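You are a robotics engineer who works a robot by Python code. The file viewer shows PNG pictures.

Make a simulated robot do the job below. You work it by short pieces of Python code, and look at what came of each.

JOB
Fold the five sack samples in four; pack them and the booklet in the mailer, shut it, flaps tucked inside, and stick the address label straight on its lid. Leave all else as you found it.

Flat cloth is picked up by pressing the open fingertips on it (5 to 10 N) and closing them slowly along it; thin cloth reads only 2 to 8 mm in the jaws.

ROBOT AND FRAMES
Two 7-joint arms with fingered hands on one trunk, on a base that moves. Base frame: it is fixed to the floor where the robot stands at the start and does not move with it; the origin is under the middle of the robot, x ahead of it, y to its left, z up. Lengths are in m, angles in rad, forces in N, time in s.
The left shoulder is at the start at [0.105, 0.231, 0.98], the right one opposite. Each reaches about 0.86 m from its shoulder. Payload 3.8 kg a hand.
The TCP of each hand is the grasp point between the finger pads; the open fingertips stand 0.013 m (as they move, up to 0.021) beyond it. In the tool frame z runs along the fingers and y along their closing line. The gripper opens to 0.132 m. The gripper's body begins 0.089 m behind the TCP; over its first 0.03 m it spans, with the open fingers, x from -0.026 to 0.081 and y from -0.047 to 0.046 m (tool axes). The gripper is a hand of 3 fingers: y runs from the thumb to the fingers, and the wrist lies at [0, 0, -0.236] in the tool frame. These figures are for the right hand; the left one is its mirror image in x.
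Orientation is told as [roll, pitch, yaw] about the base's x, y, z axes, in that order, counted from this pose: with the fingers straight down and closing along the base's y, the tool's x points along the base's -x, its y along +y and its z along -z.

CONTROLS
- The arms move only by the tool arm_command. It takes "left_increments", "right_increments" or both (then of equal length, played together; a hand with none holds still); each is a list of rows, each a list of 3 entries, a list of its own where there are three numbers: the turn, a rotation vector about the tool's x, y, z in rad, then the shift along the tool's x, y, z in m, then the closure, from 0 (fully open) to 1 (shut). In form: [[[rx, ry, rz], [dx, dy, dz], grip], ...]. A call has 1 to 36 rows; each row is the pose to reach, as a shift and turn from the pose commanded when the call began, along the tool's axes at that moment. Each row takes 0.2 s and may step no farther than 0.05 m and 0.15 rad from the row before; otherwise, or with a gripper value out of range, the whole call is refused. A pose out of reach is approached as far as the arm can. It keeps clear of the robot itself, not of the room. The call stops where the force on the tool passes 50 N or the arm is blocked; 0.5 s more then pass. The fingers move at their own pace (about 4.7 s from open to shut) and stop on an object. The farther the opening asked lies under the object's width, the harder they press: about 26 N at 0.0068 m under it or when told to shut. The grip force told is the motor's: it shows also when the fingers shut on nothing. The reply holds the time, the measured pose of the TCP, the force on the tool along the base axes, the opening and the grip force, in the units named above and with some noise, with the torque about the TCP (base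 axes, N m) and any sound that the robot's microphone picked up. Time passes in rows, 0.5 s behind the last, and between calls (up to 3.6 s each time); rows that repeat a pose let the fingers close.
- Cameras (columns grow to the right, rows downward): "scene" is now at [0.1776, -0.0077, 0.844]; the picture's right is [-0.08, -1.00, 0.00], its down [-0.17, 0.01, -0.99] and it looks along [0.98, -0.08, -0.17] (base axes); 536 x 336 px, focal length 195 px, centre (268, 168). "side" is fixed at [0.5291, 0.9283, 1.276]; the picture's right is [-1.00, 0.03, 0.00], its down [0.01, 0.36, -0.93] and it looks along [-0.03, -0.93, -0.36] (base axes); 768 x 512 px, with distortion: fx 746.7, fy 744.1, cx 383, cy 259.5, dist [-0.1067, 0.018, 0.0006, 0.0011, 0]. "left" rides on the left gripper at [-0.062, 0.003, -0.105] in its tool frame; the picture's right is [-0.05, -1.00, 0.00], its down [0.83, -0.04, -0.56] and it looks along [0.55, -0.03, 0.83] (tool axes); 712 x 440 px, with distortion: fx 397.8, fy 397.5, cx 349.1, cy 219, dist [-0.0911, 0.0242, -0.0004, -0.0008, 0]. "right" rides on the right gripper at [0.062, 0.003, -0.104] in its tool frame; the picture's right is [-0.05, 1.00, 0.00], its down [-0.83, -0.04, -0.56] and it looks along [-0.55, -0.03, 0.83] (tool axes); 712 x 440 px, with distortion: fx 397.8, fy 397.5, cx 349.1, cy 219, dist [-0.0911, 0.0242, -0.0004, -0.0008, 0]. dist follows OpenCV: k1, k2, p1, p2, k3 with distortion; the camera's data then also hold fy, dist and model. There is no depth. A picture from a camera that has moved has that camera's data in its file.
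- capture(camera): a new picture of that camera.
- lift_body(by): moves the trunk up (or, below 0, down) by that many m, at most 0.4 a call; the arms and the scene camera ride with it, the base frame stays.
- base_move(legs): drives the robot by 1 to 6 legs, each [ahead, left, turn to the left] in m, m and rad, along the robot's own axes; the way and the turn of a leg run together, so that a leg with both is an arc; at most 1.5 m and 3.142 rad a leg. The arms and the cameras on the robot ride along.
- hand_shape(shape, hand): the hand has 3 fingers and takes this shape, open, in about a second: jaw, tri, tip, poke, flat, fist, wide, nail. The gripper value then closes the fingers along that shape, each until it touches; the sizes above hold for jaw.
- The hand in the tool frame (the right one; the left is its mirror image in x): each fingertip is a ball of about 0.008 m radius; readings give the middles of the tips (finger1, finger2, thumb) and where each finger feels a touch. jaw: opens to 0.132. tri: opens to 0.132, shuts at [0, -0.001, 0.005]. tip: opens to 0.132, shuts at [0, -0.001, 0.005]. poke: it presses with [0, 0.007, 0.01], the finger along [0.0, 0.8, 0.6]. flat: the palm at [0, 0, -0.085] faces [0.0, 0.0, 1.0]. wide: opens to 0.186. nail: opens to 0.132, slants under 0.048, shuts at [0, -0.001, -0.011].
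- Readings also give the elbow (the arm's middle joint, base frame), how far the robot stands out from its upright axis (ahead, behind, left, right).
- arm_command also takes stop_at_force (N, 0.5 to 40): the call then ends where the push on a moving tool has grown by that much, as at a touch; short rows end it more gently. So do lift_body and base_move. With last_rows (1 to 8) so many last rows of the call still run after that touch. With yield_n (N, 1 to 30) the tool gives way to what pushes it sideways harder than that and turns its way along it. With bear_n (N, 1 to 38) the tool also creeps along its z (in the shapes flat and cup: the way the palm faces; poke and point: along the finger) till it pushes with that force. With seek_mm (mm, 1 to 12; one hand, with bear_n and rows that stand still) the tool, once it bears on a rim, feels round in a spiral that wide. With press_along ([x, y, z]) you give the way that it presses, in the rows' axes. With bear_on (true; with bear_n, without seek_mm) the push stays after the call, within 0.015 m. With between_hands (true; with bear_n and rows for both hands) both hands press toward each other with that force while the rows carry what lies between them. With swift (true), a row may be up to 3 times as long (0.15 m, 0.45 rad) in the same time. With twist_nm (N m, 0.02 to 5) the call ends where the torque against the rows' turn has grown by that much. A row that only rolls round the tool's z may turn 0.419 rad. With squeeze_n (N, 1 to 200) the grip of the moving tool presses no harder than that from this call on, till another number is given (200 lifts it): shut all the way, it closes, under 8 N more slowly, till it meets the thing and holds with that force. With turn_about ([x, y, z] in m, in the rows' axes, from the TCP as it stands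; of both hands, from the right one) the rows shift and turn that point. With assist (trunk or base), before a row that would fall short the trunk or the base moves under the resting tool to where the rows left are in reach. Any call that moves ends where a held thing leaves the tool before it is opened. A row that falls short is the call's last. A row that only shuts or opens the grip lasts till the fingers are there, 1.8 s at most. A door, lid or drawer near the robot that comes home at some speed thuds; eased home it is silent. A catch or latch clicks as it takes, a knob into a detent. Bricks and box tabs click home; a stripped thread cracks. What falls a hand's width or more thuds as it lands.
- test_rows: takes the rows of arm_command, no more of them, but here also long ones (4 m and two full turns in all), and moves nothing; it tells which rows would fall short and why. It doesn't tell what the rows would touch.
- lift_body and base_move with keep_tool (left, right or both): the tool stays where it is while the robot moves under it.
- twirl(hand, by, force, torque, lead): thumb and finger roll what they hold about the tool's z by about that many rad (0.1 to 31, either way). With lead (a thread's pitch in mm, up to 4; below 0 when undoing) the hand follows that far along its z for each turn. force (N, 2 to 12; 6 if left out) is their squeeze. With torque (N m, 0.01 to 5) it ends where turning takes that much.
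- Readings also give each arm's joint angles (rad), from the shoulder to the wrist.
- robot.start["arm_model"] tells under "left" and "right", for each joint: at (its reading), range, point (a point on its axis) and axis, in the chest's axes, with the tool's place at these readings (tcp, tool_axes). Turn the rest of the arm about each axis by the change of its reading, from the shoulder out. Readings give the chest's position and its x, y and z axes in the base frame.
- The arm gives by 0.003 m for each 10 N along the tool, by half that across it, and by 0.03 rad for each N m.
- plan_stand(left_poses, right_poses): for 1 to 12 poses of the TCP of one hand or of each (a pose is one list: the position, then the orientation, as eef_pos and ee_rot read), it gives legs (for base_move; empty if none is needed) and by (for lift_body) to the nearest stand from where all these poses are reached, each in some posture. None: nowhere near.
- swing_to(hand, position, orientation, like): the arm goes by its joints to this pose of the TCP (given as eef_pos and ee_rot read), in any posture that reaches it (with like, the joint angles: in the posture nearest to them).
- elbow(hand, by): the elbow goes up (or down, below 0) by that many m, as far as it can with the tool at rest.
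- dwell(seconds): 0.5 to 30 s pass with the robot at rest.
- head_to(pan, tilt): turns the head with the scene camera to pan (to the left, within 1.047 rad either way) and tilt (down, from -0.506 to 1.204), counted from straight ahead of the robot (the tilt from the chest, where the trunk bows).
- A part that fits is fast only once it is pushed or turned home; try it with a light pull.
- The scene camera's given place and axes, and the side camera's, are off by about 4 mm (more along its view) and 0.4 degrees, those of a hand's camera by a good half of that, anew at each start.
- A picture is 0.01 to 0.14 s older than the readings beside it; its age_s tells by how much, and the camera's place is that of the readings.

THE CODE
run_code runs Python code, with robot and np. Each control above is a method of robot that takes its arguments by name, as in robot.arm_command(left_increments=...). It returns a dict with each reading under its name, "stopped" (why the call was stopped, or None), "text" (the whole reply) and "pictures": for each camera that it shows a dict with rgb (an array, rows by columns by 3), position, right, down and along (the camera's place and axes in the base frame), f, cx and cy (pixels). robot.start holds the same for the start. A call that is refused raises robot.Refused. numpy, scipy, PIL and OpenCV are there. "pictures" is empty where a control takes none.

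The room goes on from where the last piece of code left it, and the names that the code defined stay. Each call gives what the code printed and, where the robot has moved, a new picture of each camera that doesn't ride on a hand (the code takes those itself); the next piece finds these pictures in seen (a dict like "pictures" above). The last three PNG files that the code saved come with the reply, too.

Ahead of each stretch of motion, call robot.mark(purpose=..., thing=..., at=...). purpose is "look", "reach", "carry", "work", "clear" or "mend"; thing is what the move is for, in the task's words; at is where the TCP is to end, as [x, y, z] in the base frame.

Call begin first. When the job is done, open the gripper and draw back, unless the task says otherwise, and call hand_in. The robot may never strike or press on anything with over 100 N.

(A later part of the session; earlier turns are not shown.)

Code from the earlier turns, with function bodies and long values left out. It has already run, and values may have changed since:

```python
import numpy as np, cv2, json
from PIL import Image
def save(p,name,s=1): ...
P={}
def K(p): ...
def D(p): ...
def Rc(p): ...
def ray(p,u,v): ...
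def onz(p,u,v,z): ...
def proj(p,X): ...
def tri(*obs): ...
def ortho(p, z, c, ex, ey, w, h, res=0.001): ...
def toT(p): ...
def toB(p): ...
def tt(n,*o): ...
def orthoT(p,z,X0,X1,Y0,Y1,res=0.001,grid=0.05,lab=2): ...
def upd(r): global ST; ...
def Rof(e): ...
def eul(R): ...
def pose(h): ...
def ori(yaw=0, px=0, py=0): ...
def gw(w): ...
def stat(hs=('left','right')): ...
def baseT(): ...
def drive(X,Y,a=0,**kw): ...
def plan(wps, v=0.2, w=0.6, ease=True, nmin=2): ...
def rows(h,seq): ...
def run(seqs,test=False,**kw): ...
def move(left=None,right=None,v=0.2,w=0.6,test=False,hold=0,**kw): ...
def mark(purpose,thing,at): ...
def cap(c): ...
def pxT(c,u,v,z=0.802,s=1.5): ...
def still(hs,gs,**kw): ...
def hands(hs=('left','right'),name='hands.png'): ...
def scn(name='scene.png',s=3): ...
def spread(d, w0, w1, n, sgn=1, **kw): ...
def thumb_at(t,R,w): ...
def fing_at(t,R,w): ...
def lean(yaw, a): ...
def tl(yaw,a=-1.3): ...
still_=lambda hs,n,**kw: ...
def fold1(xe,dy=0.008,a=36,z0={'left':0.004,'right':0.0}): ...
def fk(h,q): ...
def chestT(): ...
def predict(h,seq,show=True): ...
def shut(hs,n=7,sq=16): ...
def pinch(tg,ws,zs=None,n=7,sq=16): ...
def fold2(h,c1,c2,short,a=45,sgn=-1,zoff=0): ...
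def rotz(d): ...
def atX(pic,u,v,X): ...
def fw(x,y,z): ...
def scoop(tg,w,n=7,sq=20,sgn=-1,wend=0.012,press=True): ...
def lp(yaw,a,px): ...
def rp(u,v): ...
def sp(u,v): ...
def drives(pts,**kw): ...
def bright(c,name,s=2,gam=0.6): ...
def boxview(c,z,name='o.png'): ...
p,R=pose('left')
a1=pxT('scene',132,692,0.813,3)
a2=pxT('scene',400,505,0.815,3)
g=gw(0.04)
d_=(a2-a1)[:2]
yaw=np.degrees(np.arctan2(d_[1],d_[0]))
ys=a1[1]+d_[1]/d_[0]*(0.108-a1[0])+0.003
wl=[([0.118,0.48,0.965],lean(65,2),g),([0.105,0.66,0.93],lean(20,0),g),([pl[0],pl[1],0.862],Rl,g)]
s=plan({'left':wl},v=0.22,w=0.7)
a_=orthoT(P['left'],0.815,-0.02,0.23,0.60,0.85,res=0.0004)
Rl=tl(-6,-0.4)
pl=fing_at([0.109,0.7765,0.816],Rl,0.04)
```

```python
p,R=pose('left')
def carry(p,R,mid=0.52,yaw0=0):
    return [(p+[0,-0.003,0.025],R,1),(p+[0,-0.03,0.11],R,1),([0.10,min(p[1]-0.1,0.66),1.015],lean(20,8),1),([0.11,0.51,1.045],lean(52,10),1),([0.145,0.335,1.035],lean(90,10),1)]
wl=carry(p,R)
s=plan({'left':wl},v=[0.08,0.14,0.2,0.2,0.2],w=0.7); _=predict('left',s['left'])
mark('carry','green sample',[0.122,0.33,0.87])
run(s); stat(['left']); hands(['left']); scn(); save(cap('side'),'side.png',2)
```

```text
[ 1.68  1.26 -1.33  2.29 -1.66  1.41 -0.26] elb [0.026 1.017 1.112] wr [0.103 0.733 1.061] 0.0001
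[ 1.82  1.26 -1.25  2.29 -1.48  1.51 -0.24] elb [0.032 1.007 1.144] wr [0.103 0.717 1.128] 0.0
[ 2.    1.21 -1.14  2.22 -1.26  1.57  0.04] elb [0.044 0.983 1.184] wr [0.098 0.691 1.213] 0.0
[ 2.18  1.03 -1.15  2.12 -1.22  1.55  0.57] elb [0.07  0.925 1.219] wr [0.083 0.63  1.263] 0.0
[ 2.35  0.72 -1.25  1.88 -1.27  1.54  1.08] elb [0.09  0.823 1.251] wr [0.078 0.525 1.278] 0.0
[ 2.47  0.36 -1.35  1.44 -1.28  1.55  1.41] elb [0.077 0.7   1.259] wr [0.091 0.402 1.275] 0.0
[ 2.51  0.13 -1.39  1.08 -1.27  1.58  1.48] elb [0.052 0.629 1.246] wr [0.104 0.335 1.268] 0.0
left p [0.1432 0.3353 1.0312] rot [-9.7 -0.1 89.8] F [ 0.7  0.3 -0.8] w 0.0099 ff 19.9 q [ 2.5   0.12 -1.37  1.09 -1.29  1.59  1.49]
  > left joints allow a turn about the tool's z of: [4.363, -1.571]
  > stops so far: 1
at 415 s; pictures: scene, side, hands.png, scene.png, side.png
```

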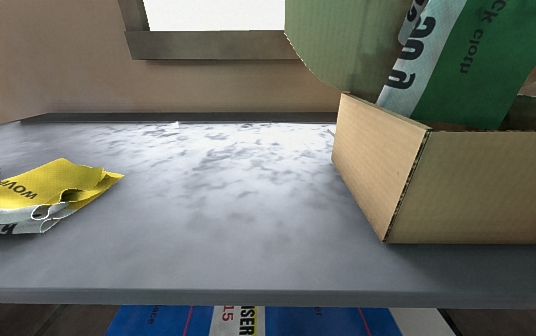

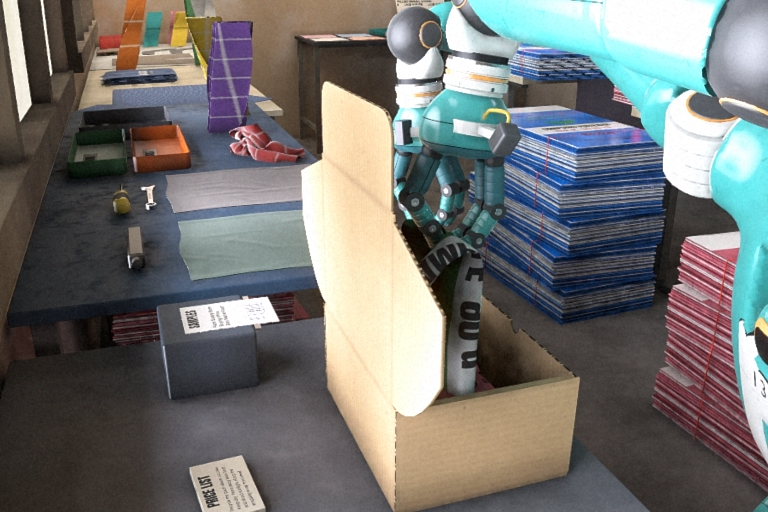

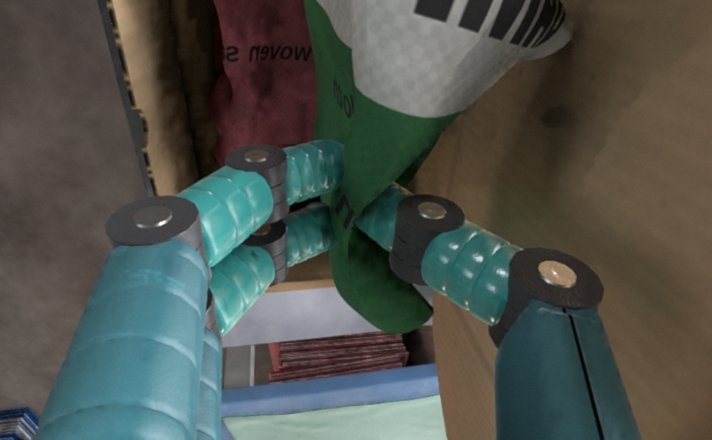

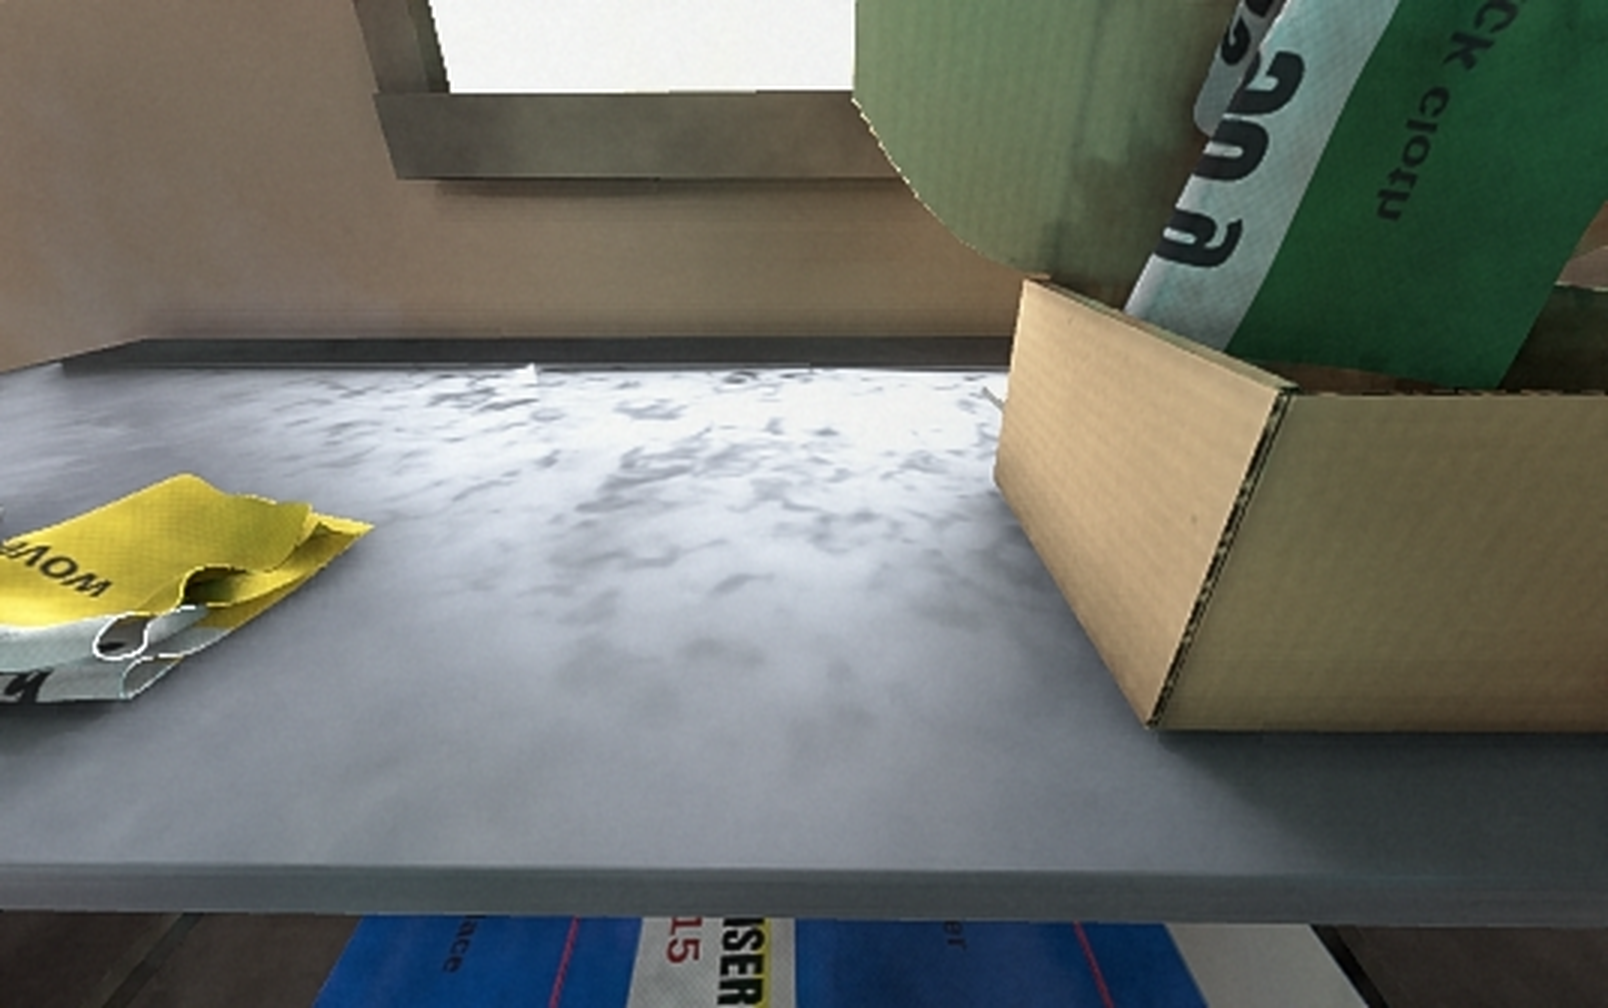

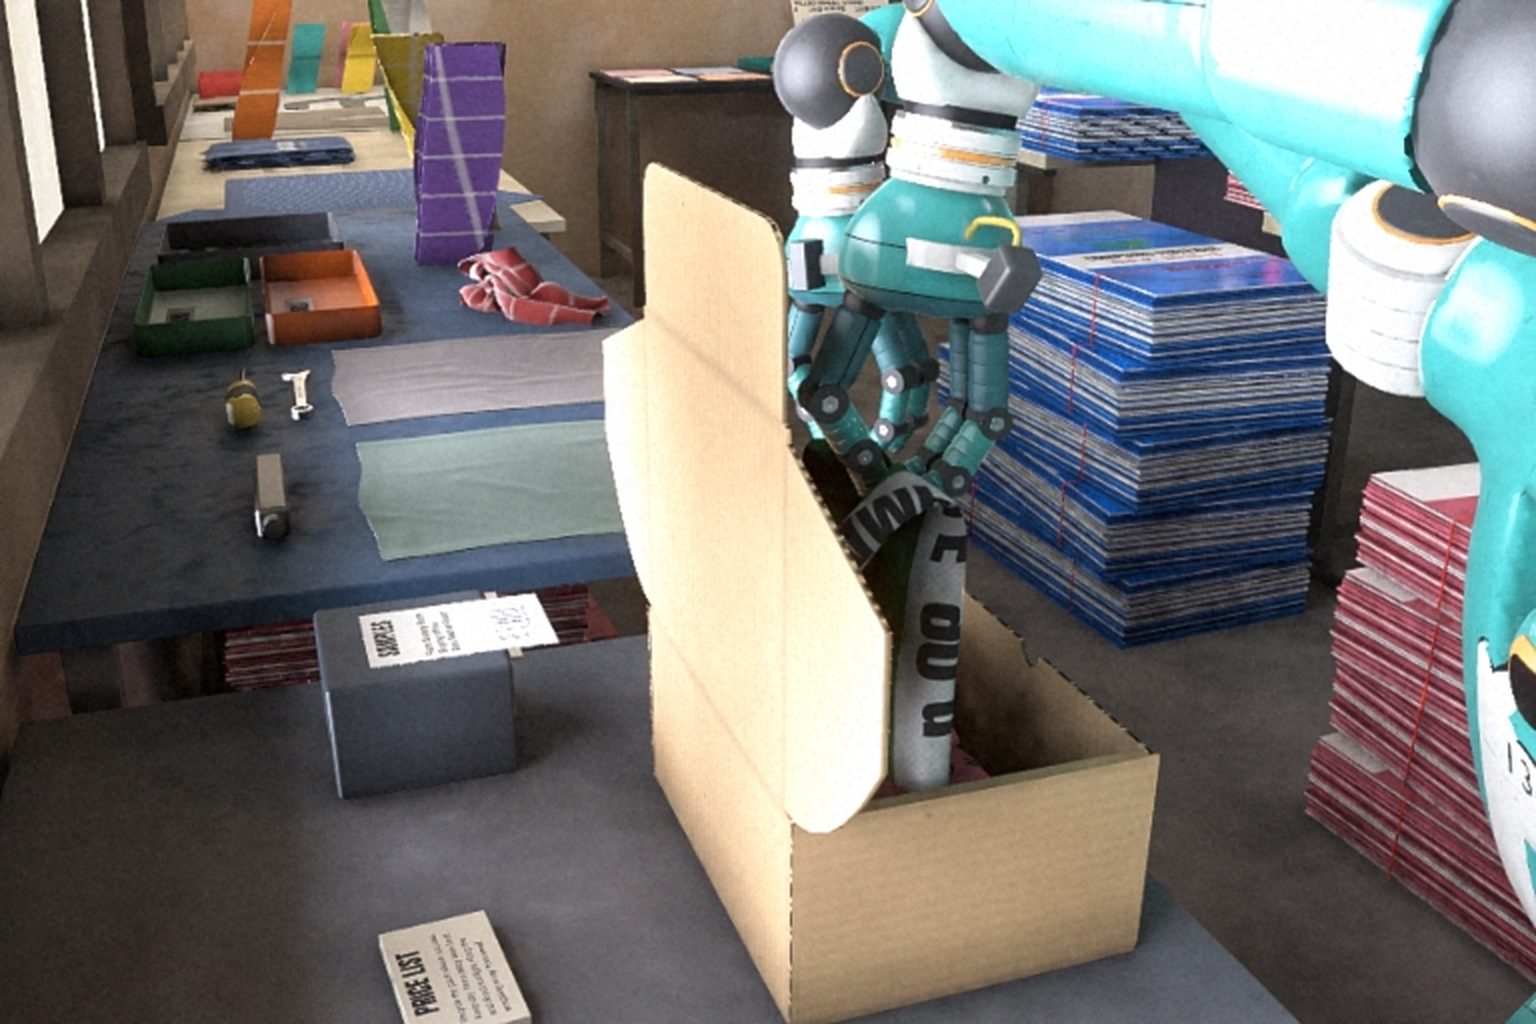

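```python
Sc=P['scene']; S=P['side']
q=tt('crease bottom',(Sc,1128/3,322/3),(S,922/2,788/2))
for X in (0.13,0.145,0.16): print(atX(Sc,1500/3,385/3,X),atX(Sc,1607/3,190/3,X))
tt('top half crease end',(P['left'],572,30),(Sc,1200/3,128/3))
```

```text
crease bottom [0.1632 0.4213 0.9078] [0.0001, 0.0001]
[0.13   0.2948 0.8918] [0.13   0.2969 0.9559]
[0.145  0.277  0.8872] [0.145  0.2793 0.9558]
[0.16   0.2593 0.8827] [0.16   0.2616 0.9557]
top half crease end [0.2383 0.3769 0.9817] [0.0043, 0.0043]
at 415 s; pictures: none, as the robot has not moved
```

```python
Y=0.319
wl=[([0.172,Y,1.022],lean(90,24),1),([0.176,Y,0.99],lean(90,26),1),([0.148,Y,0.95],lean(90,20),1),([0.116,Y,0.912],lean(90,10),1),([0.12,Y,0.876],lean(90,5),1)]
s=plan({'left':wl},v=[0.08,0.08,0.08,0.08,0.06]); _=predict('left',s['left'])
mark('carry','green sample',wl[-1][0])
run(s); stat(['left']); bright('left','r.png'); save(cap('side'),'side.png',2); scn()
```

```text
[ 2.51  0.11 -1.39  1.08 -1.33  1.57  1.49] elb [0.051 0.624 1.243] wr [0.099 0.33  1.261] 0.0
[ 2.53  0.08 -1.5   1.18 -1.49  1.45  1.62] elb [0.047 0.616 1.241] wr [0.075 0.319 1.218] 0.0
[ 2.47  0.06 -1.52  1.22 -1.5   1.42  1.67] elb [0.055 0.615 1.222] wr [0.071 0.319 1.182] 0.0
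[ 2.4   0.05 -1.5   1.25 -1.44  1.41  1.69] elb [0.062 0.615 1.201] wr [0.067 0.319 1.157] 0.0
[ 2.32  0.02 -1.5   1.2  -1.4   1.39  1.63] elb [0.069 0.614 1.173] wr [0.086 0.319 1.127] 0.0
[ 2.27  0.01 -1.51  1.15 -1.39  1.39  1.59] elb [0.071 0.613 1.159] wr [0.099 0.319 1.111] 0.0001
left p [0.1199 0.3182 0.8757] rot [-5.1  0.1 89.9] F [ 0.3  0.  -0.6] w 0.0099 ff 19.7 q [ 2.28  0.01 -1.53  1.15 -1.37  1.37  1.59]
  > left joints allow a turn about the tool's z of: [4.538, -1.396]
  > stops so far: 1
at 419 s; pictures: scene, side, r.png, side.png, scene.png
```

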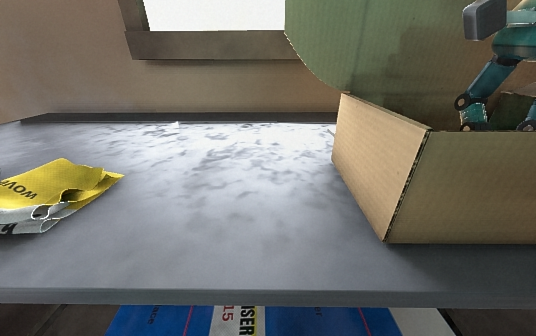

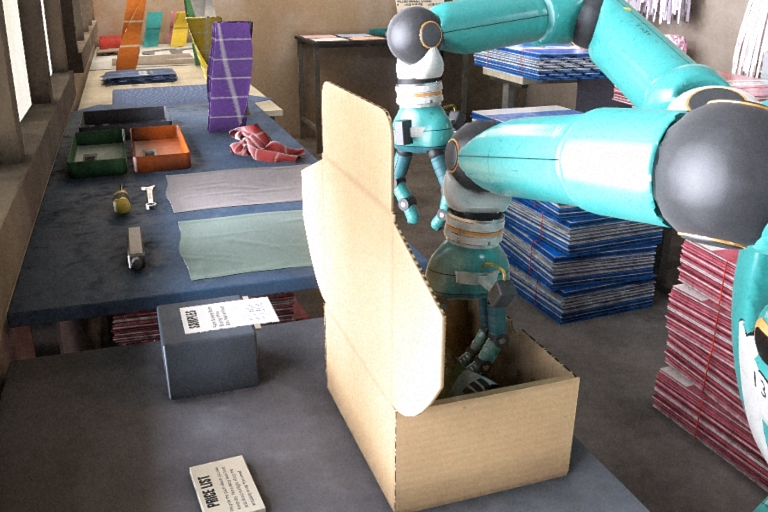

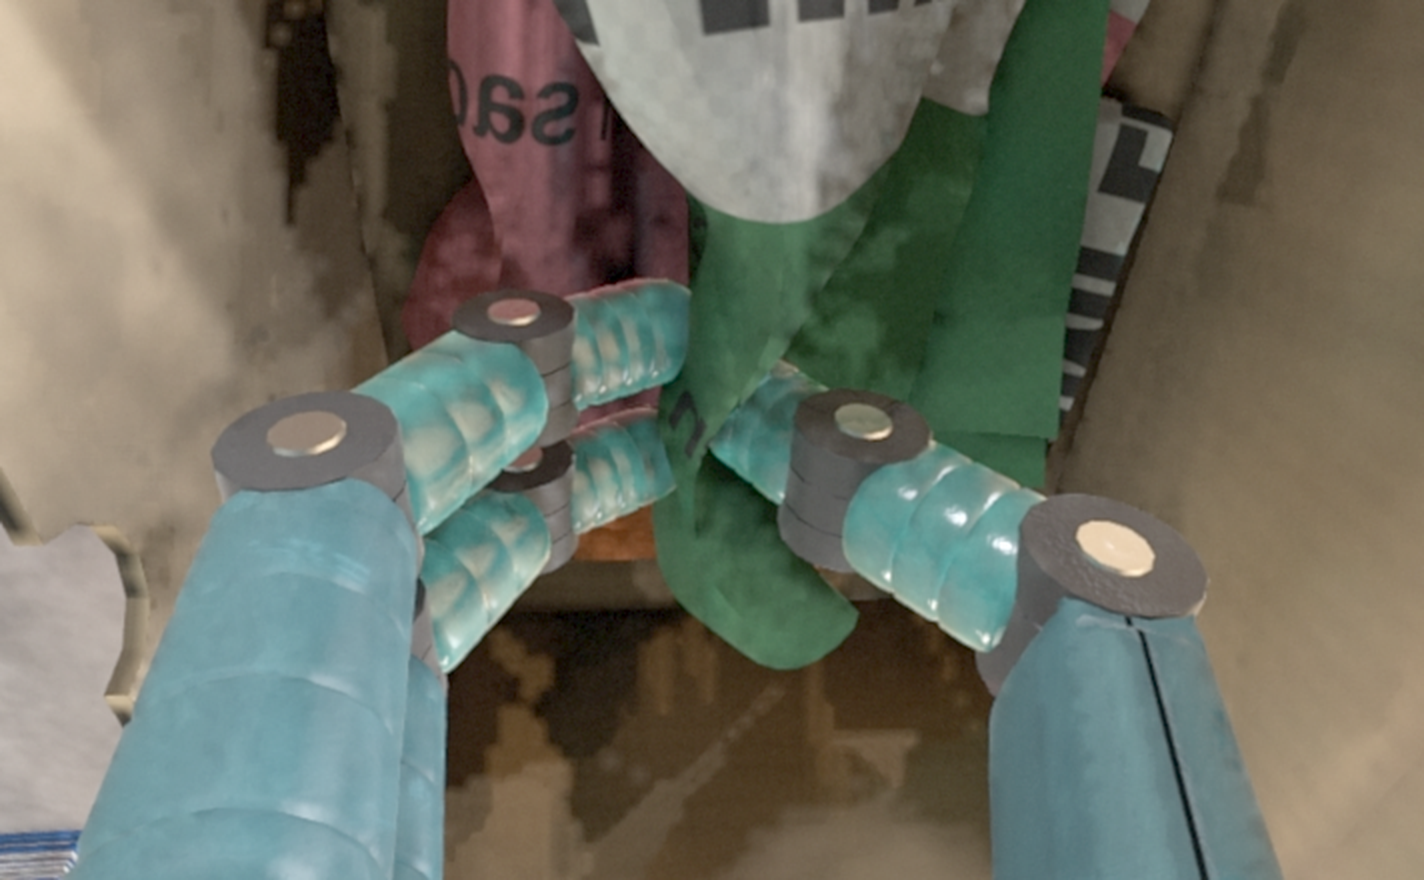

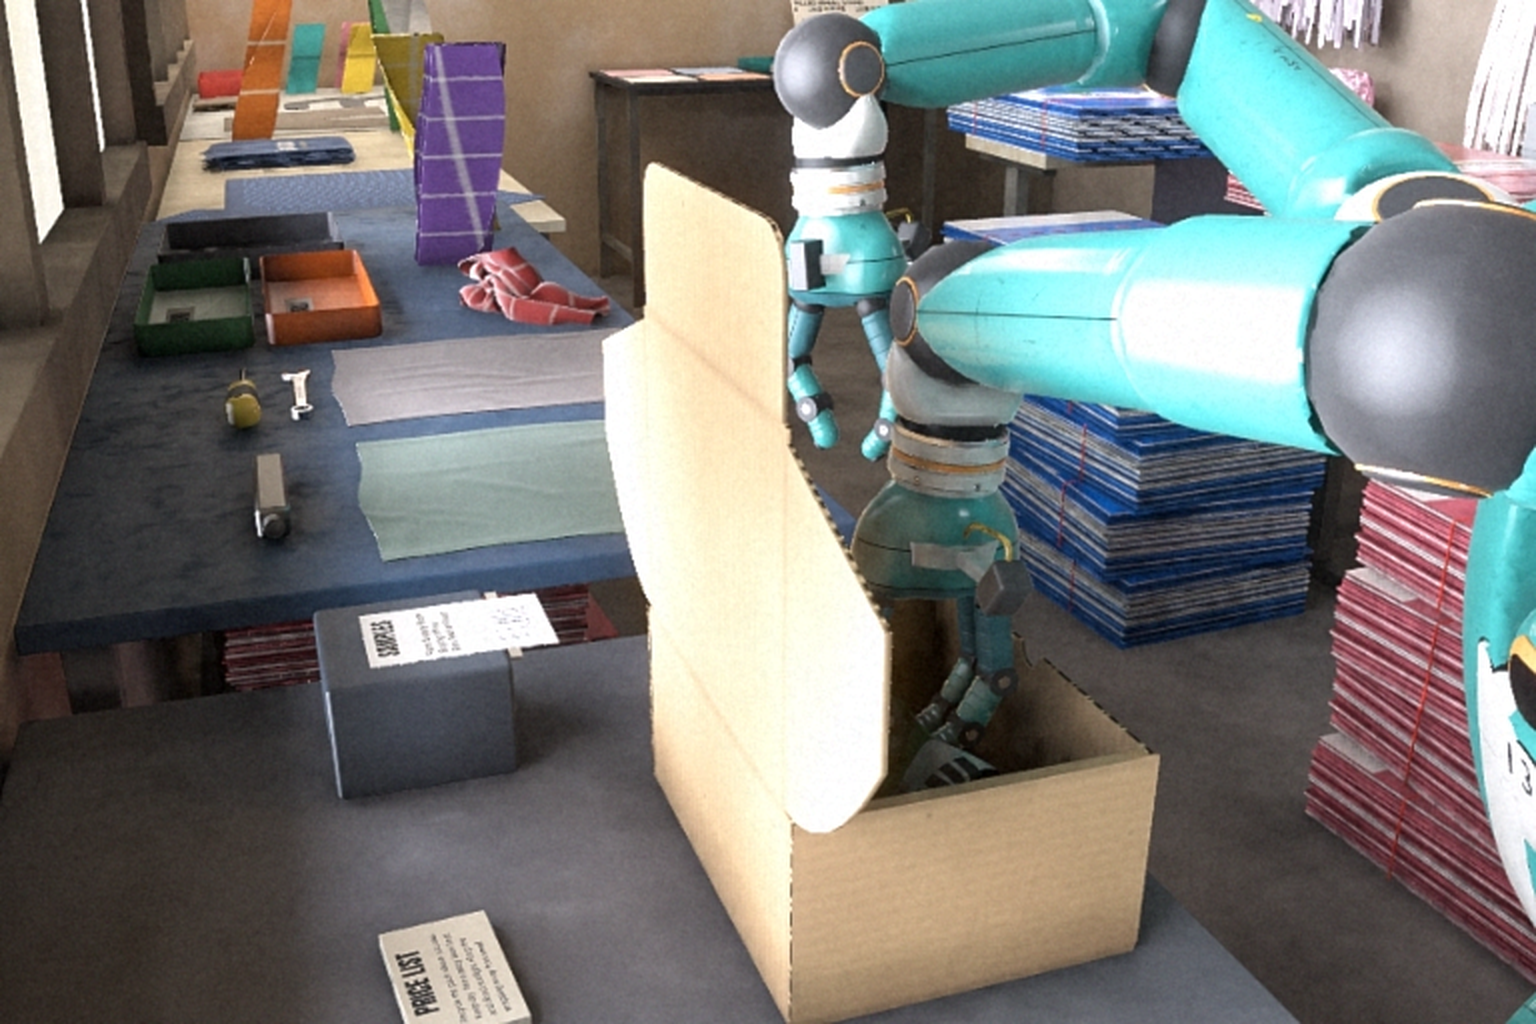

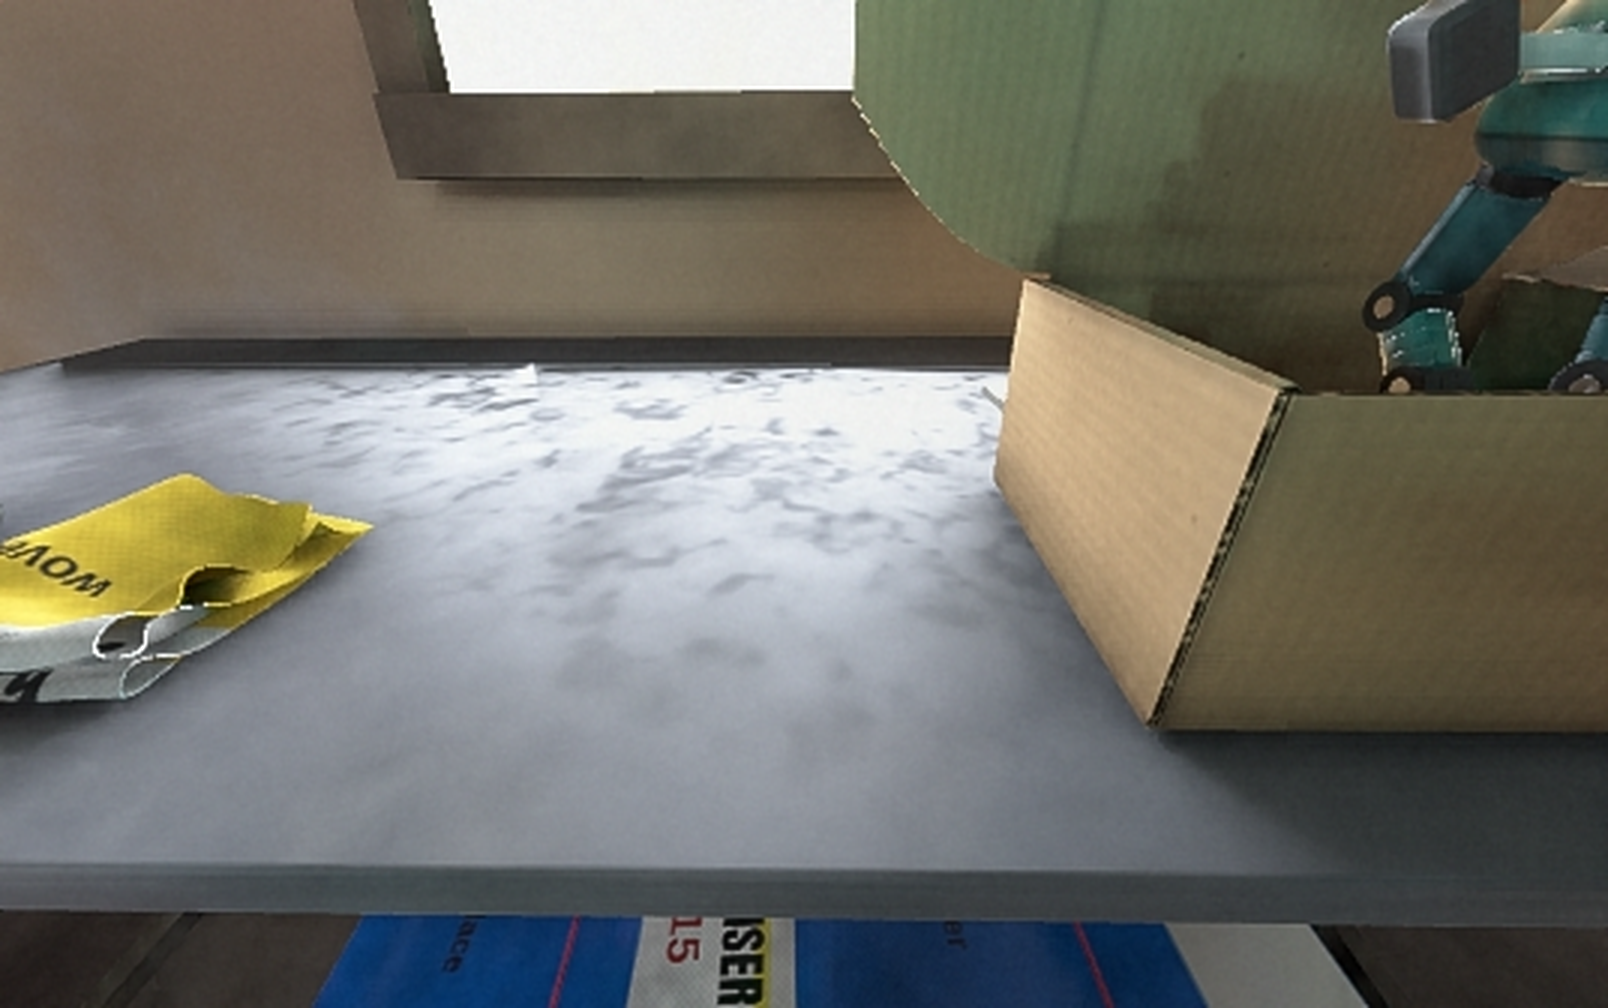

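```python
p,R=pose('left'); g=gw(0.028)
mark('clear','green sample',[0.13,0.35,0.97])
run({'left':[(p+[0.002,0,-0.004],lean(90,4),1),(p+[0.002,0,-0.004],lean(90,4),g)]})
move(left=[(p+[0.002,0,0.02],lean(90,3),g),(p+[0.002,0,0.05],lean(90,3),g),([0.135,0.352,0.975],lean(90,3),gw(0.045))],v=0.1); stat(['left']); bright('left','r.png'); boxview('left',0.85); save(cap('side'),'side.png',2)
```

```text
left p [0.135  0.3513 0.976 ] rot [-2.9  0.1 90.3] F [ 0.3 -0.1 -0.7] w 0.0444 ff 0.1 q [ 2.39  0.16 -1.41  1.18 -1.26  1.53  1.52]
  > left joints allow a turn about the tool's z of: [4.538, -1.571]
  > stops so far: 1
at 422 s; pictures: scene, side, r.png, o.png, side.png
```

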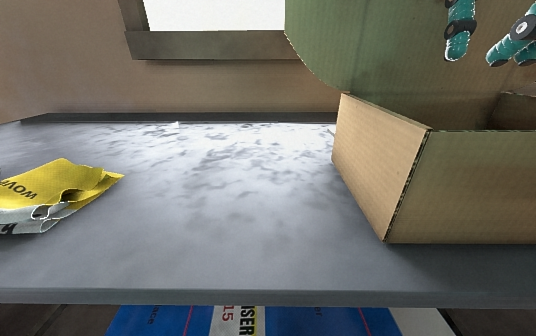

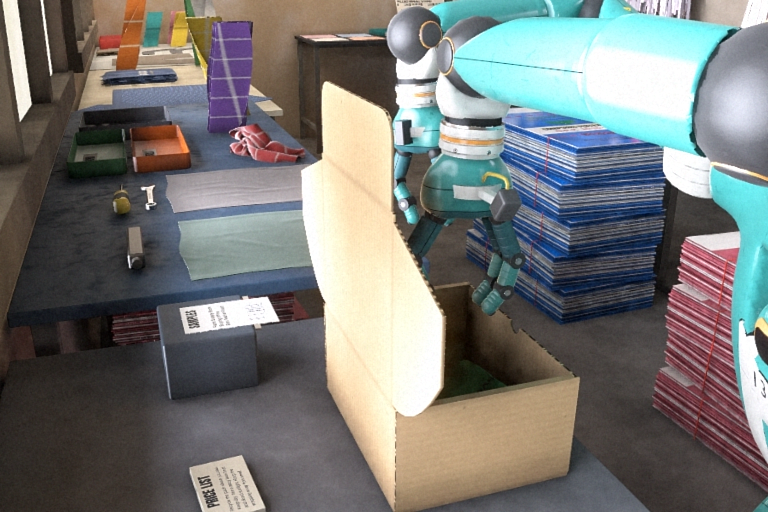

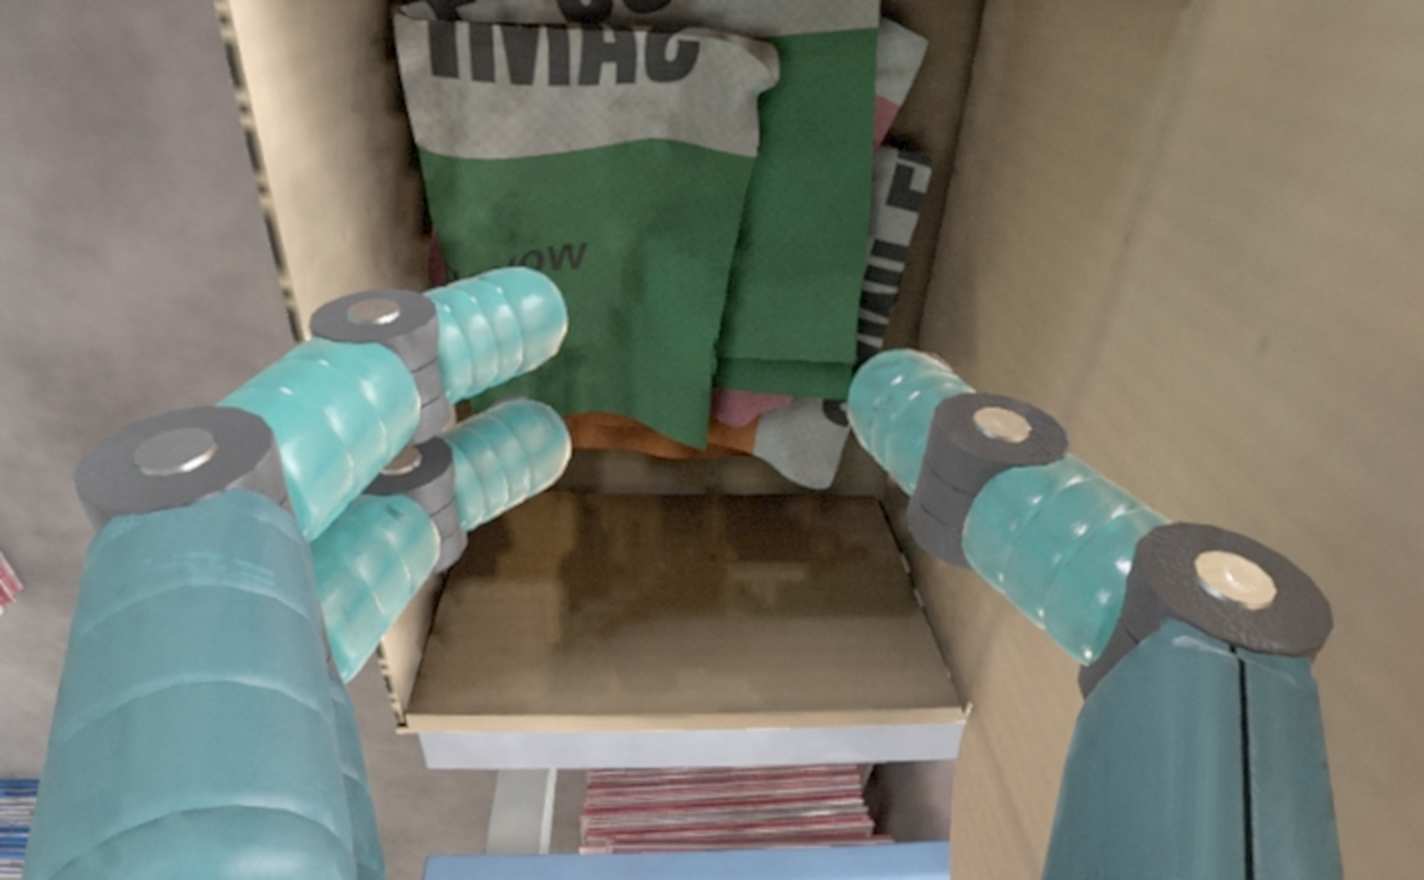

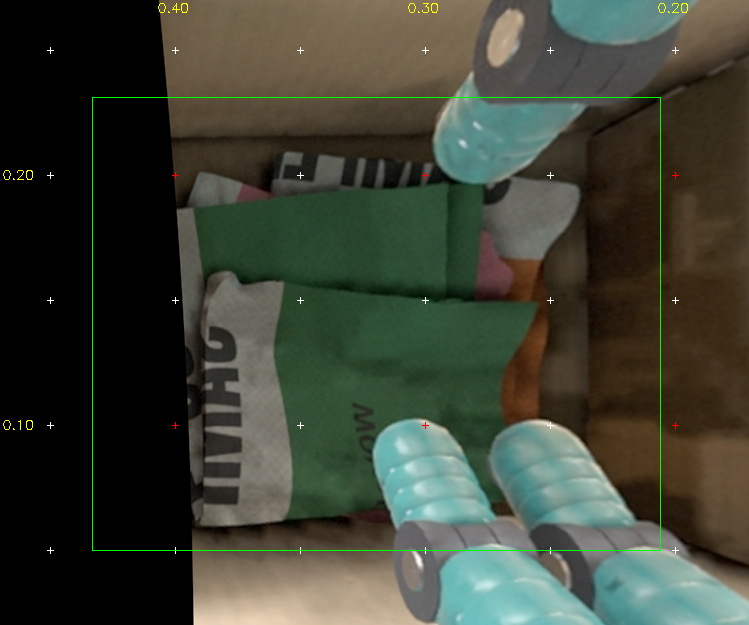

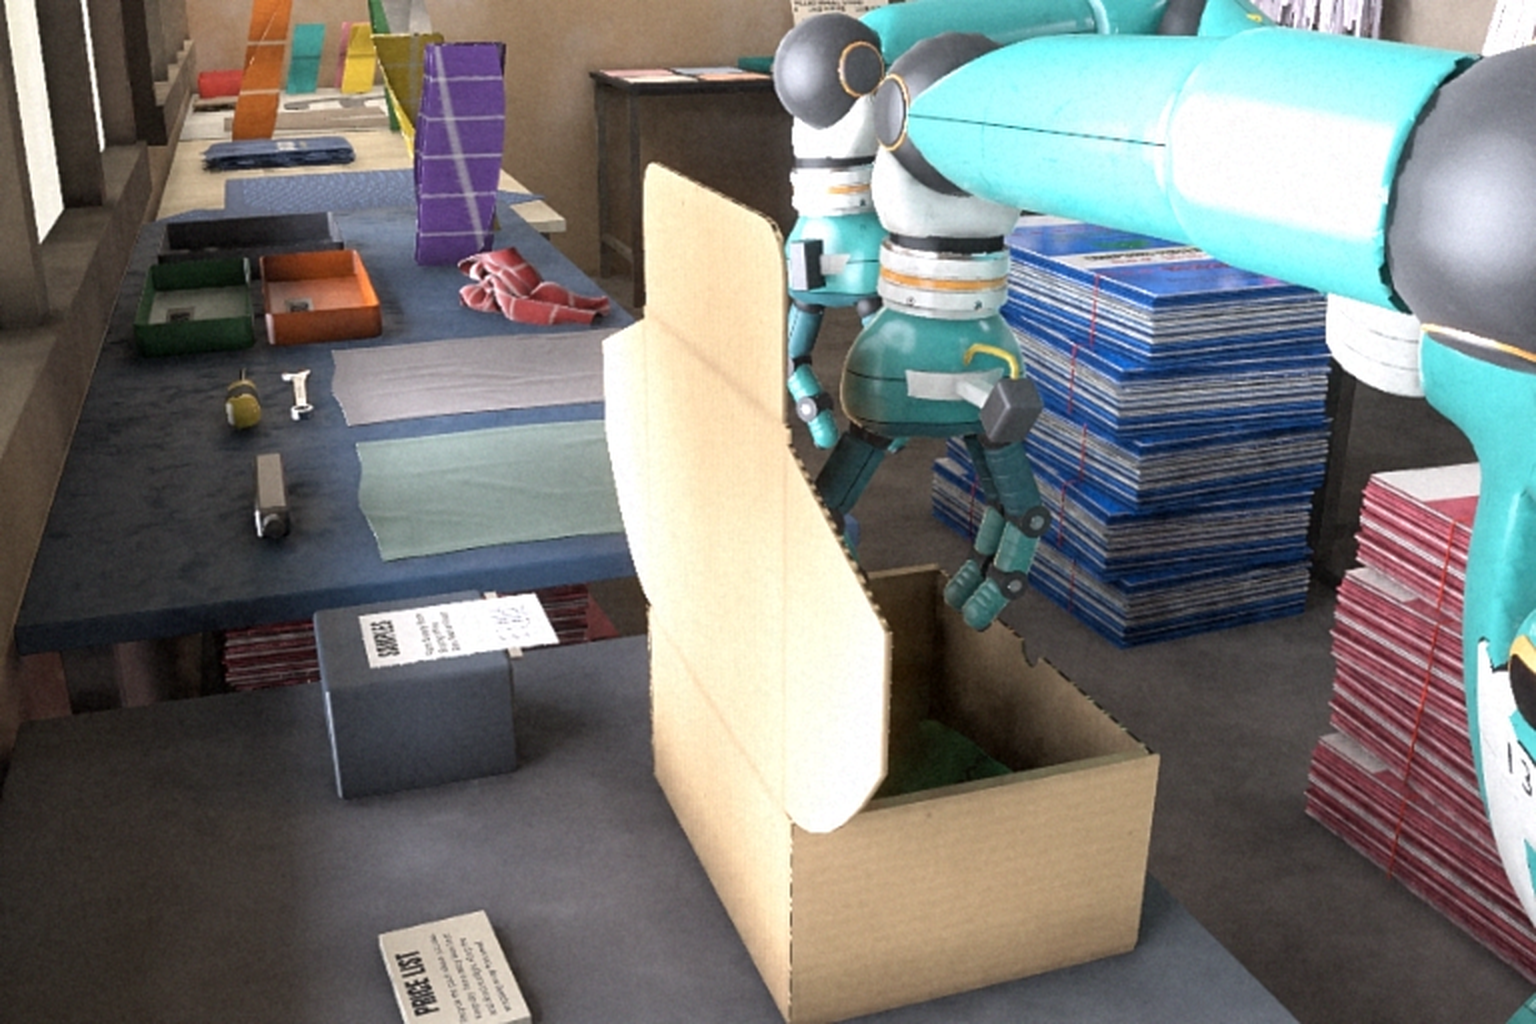

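```python
g=gw(0.018); Rk=lean(90,0)
mark('mend','green sample',[0.16,0.335,0.85])
move(left=[([0.122,0.322,0.90],Rk,g),([0.12,0.318,0.86],Rk,g),([0.127,0.32,0.849],Rk,g),([0.16,0.333,0.848],Rk,g)],v=[0.1,0.07,0.04,0.04]); stat(['left']); bright('left','r0.png')
move(left=[([0.158,0.335,0.88],Rk,g),([0.14,0.36,0.975],lean(90,3),gw(0.04))],v=0.12); stat(['left']); bright('left','r.png'); boxview('left',0.845)
```

```text
left p [0.1597 0.3336 0.8472] rot [-0.2 -0.2 89.8] F [ 0.3 -0.2 -0.8] w 0.0174 ff 0.1 q [ 2.18 -0.   -1.53  0.96 -1.35  1.4   1.38]
  > left joints allow a turn about the tool's z of: [4.363, -1.571]
  > stops so far: 1
left p [0.1405 0.3598 0.975 ] rot [-2.7  0.1 89.8] F [ 0.3  0.  -0.9] w 0.039 ff 0.2 q [ 2.38  0.19 -1.41  1.21 -1.26  1.53  1.5 ]
  > left joints allow a turn about the tool's z of: [4.538, -1.571]
  > stops so far: 1
at 427 s; pictures: scene, side, r0.png, r.png, o.png
```

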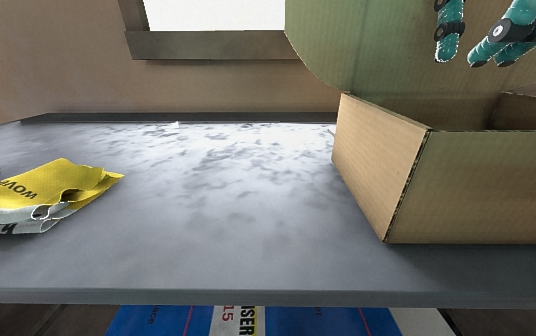

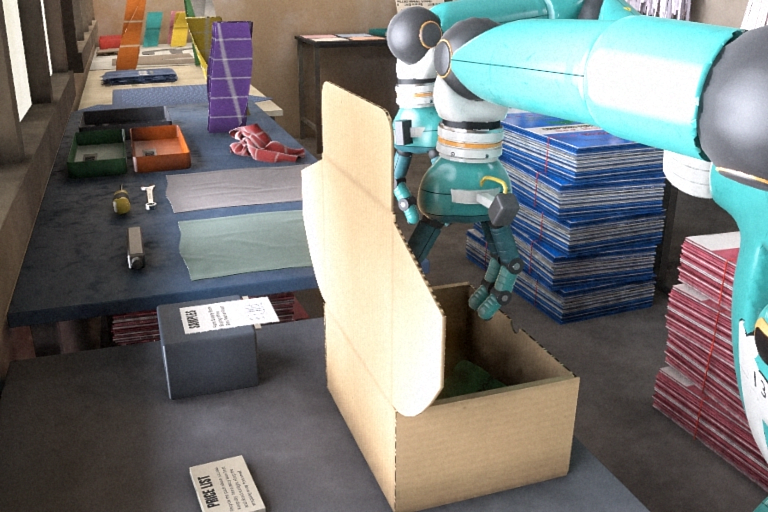

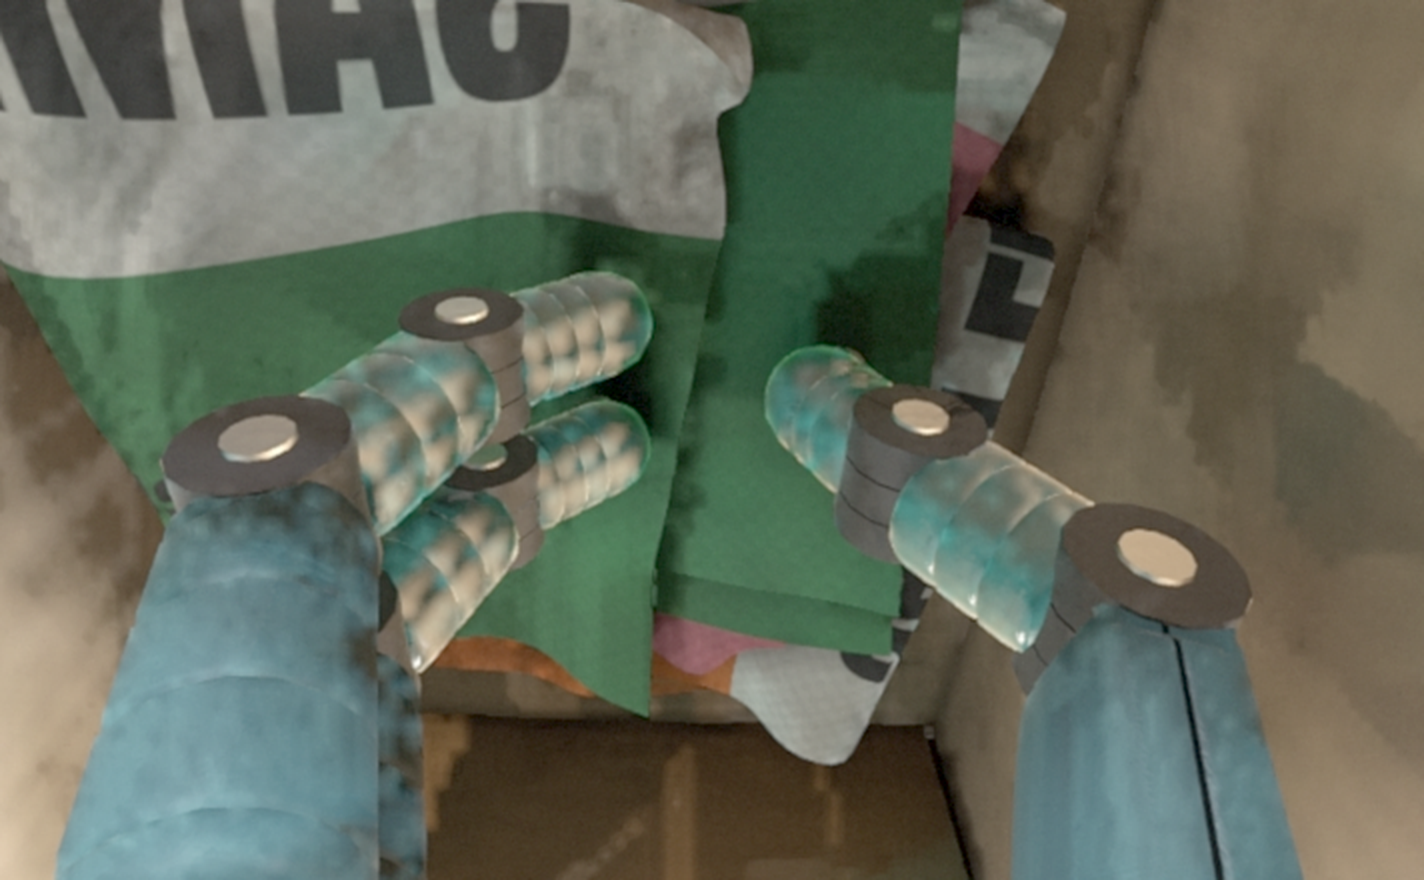

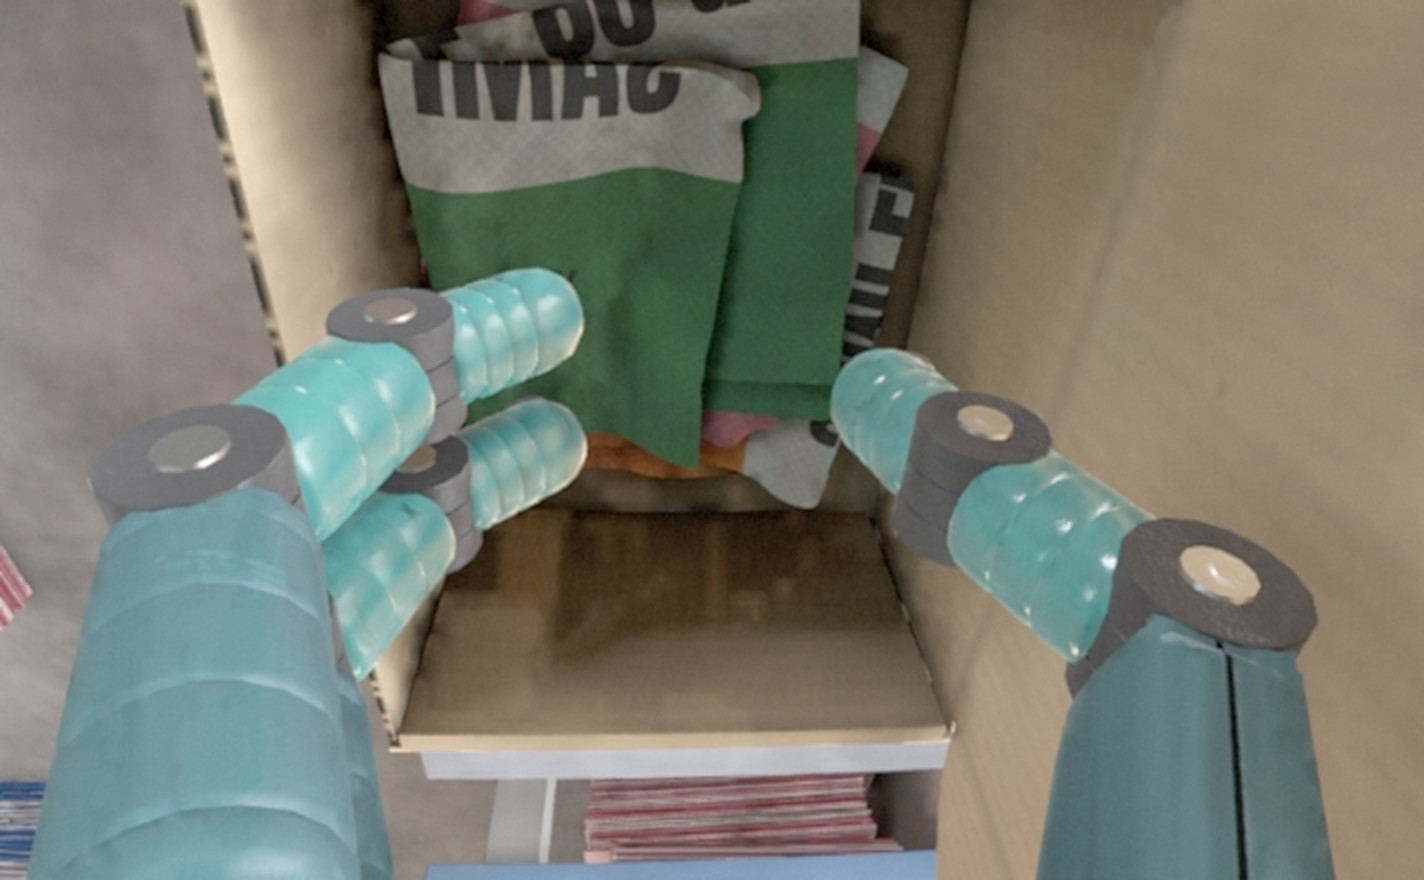

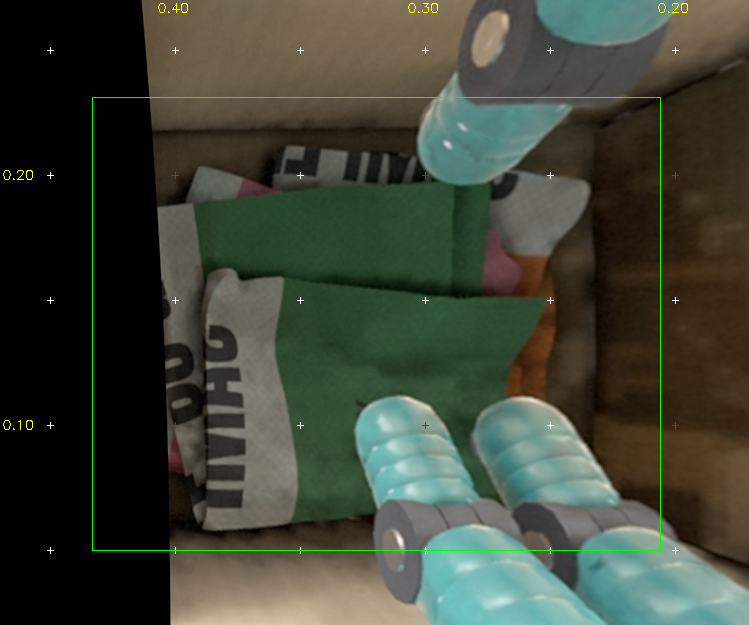

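```python
scn(); save(cap('side'),'side.png',2); bright('left','l.png',2,0.7); stat()
```

```text
left p [0.1405 0.3598 0.975 ] rot [-2.7  0.1 89.8] F [ 0.3  0.  -0.9] w 0.039 ff 0.2 q [ 2.38  0.19 -1.41  1.21 -1.26  1.53  1.5 ]
right p [0.0603 0.0843 0.9694] rot [ 6.1 -0.1 29.9] F [-0.   0.5 -0.4] w 0.033 ff 0.1 q [ 1.64  2.2  -1.23  2.02  2.04 -1.5  -1.85]
  > left joints allow a turn about the tool's z of: [4.538, -1.571]
  > stops so far: 1
at 427 s; pictures: scene.png, side.png, l.png
```

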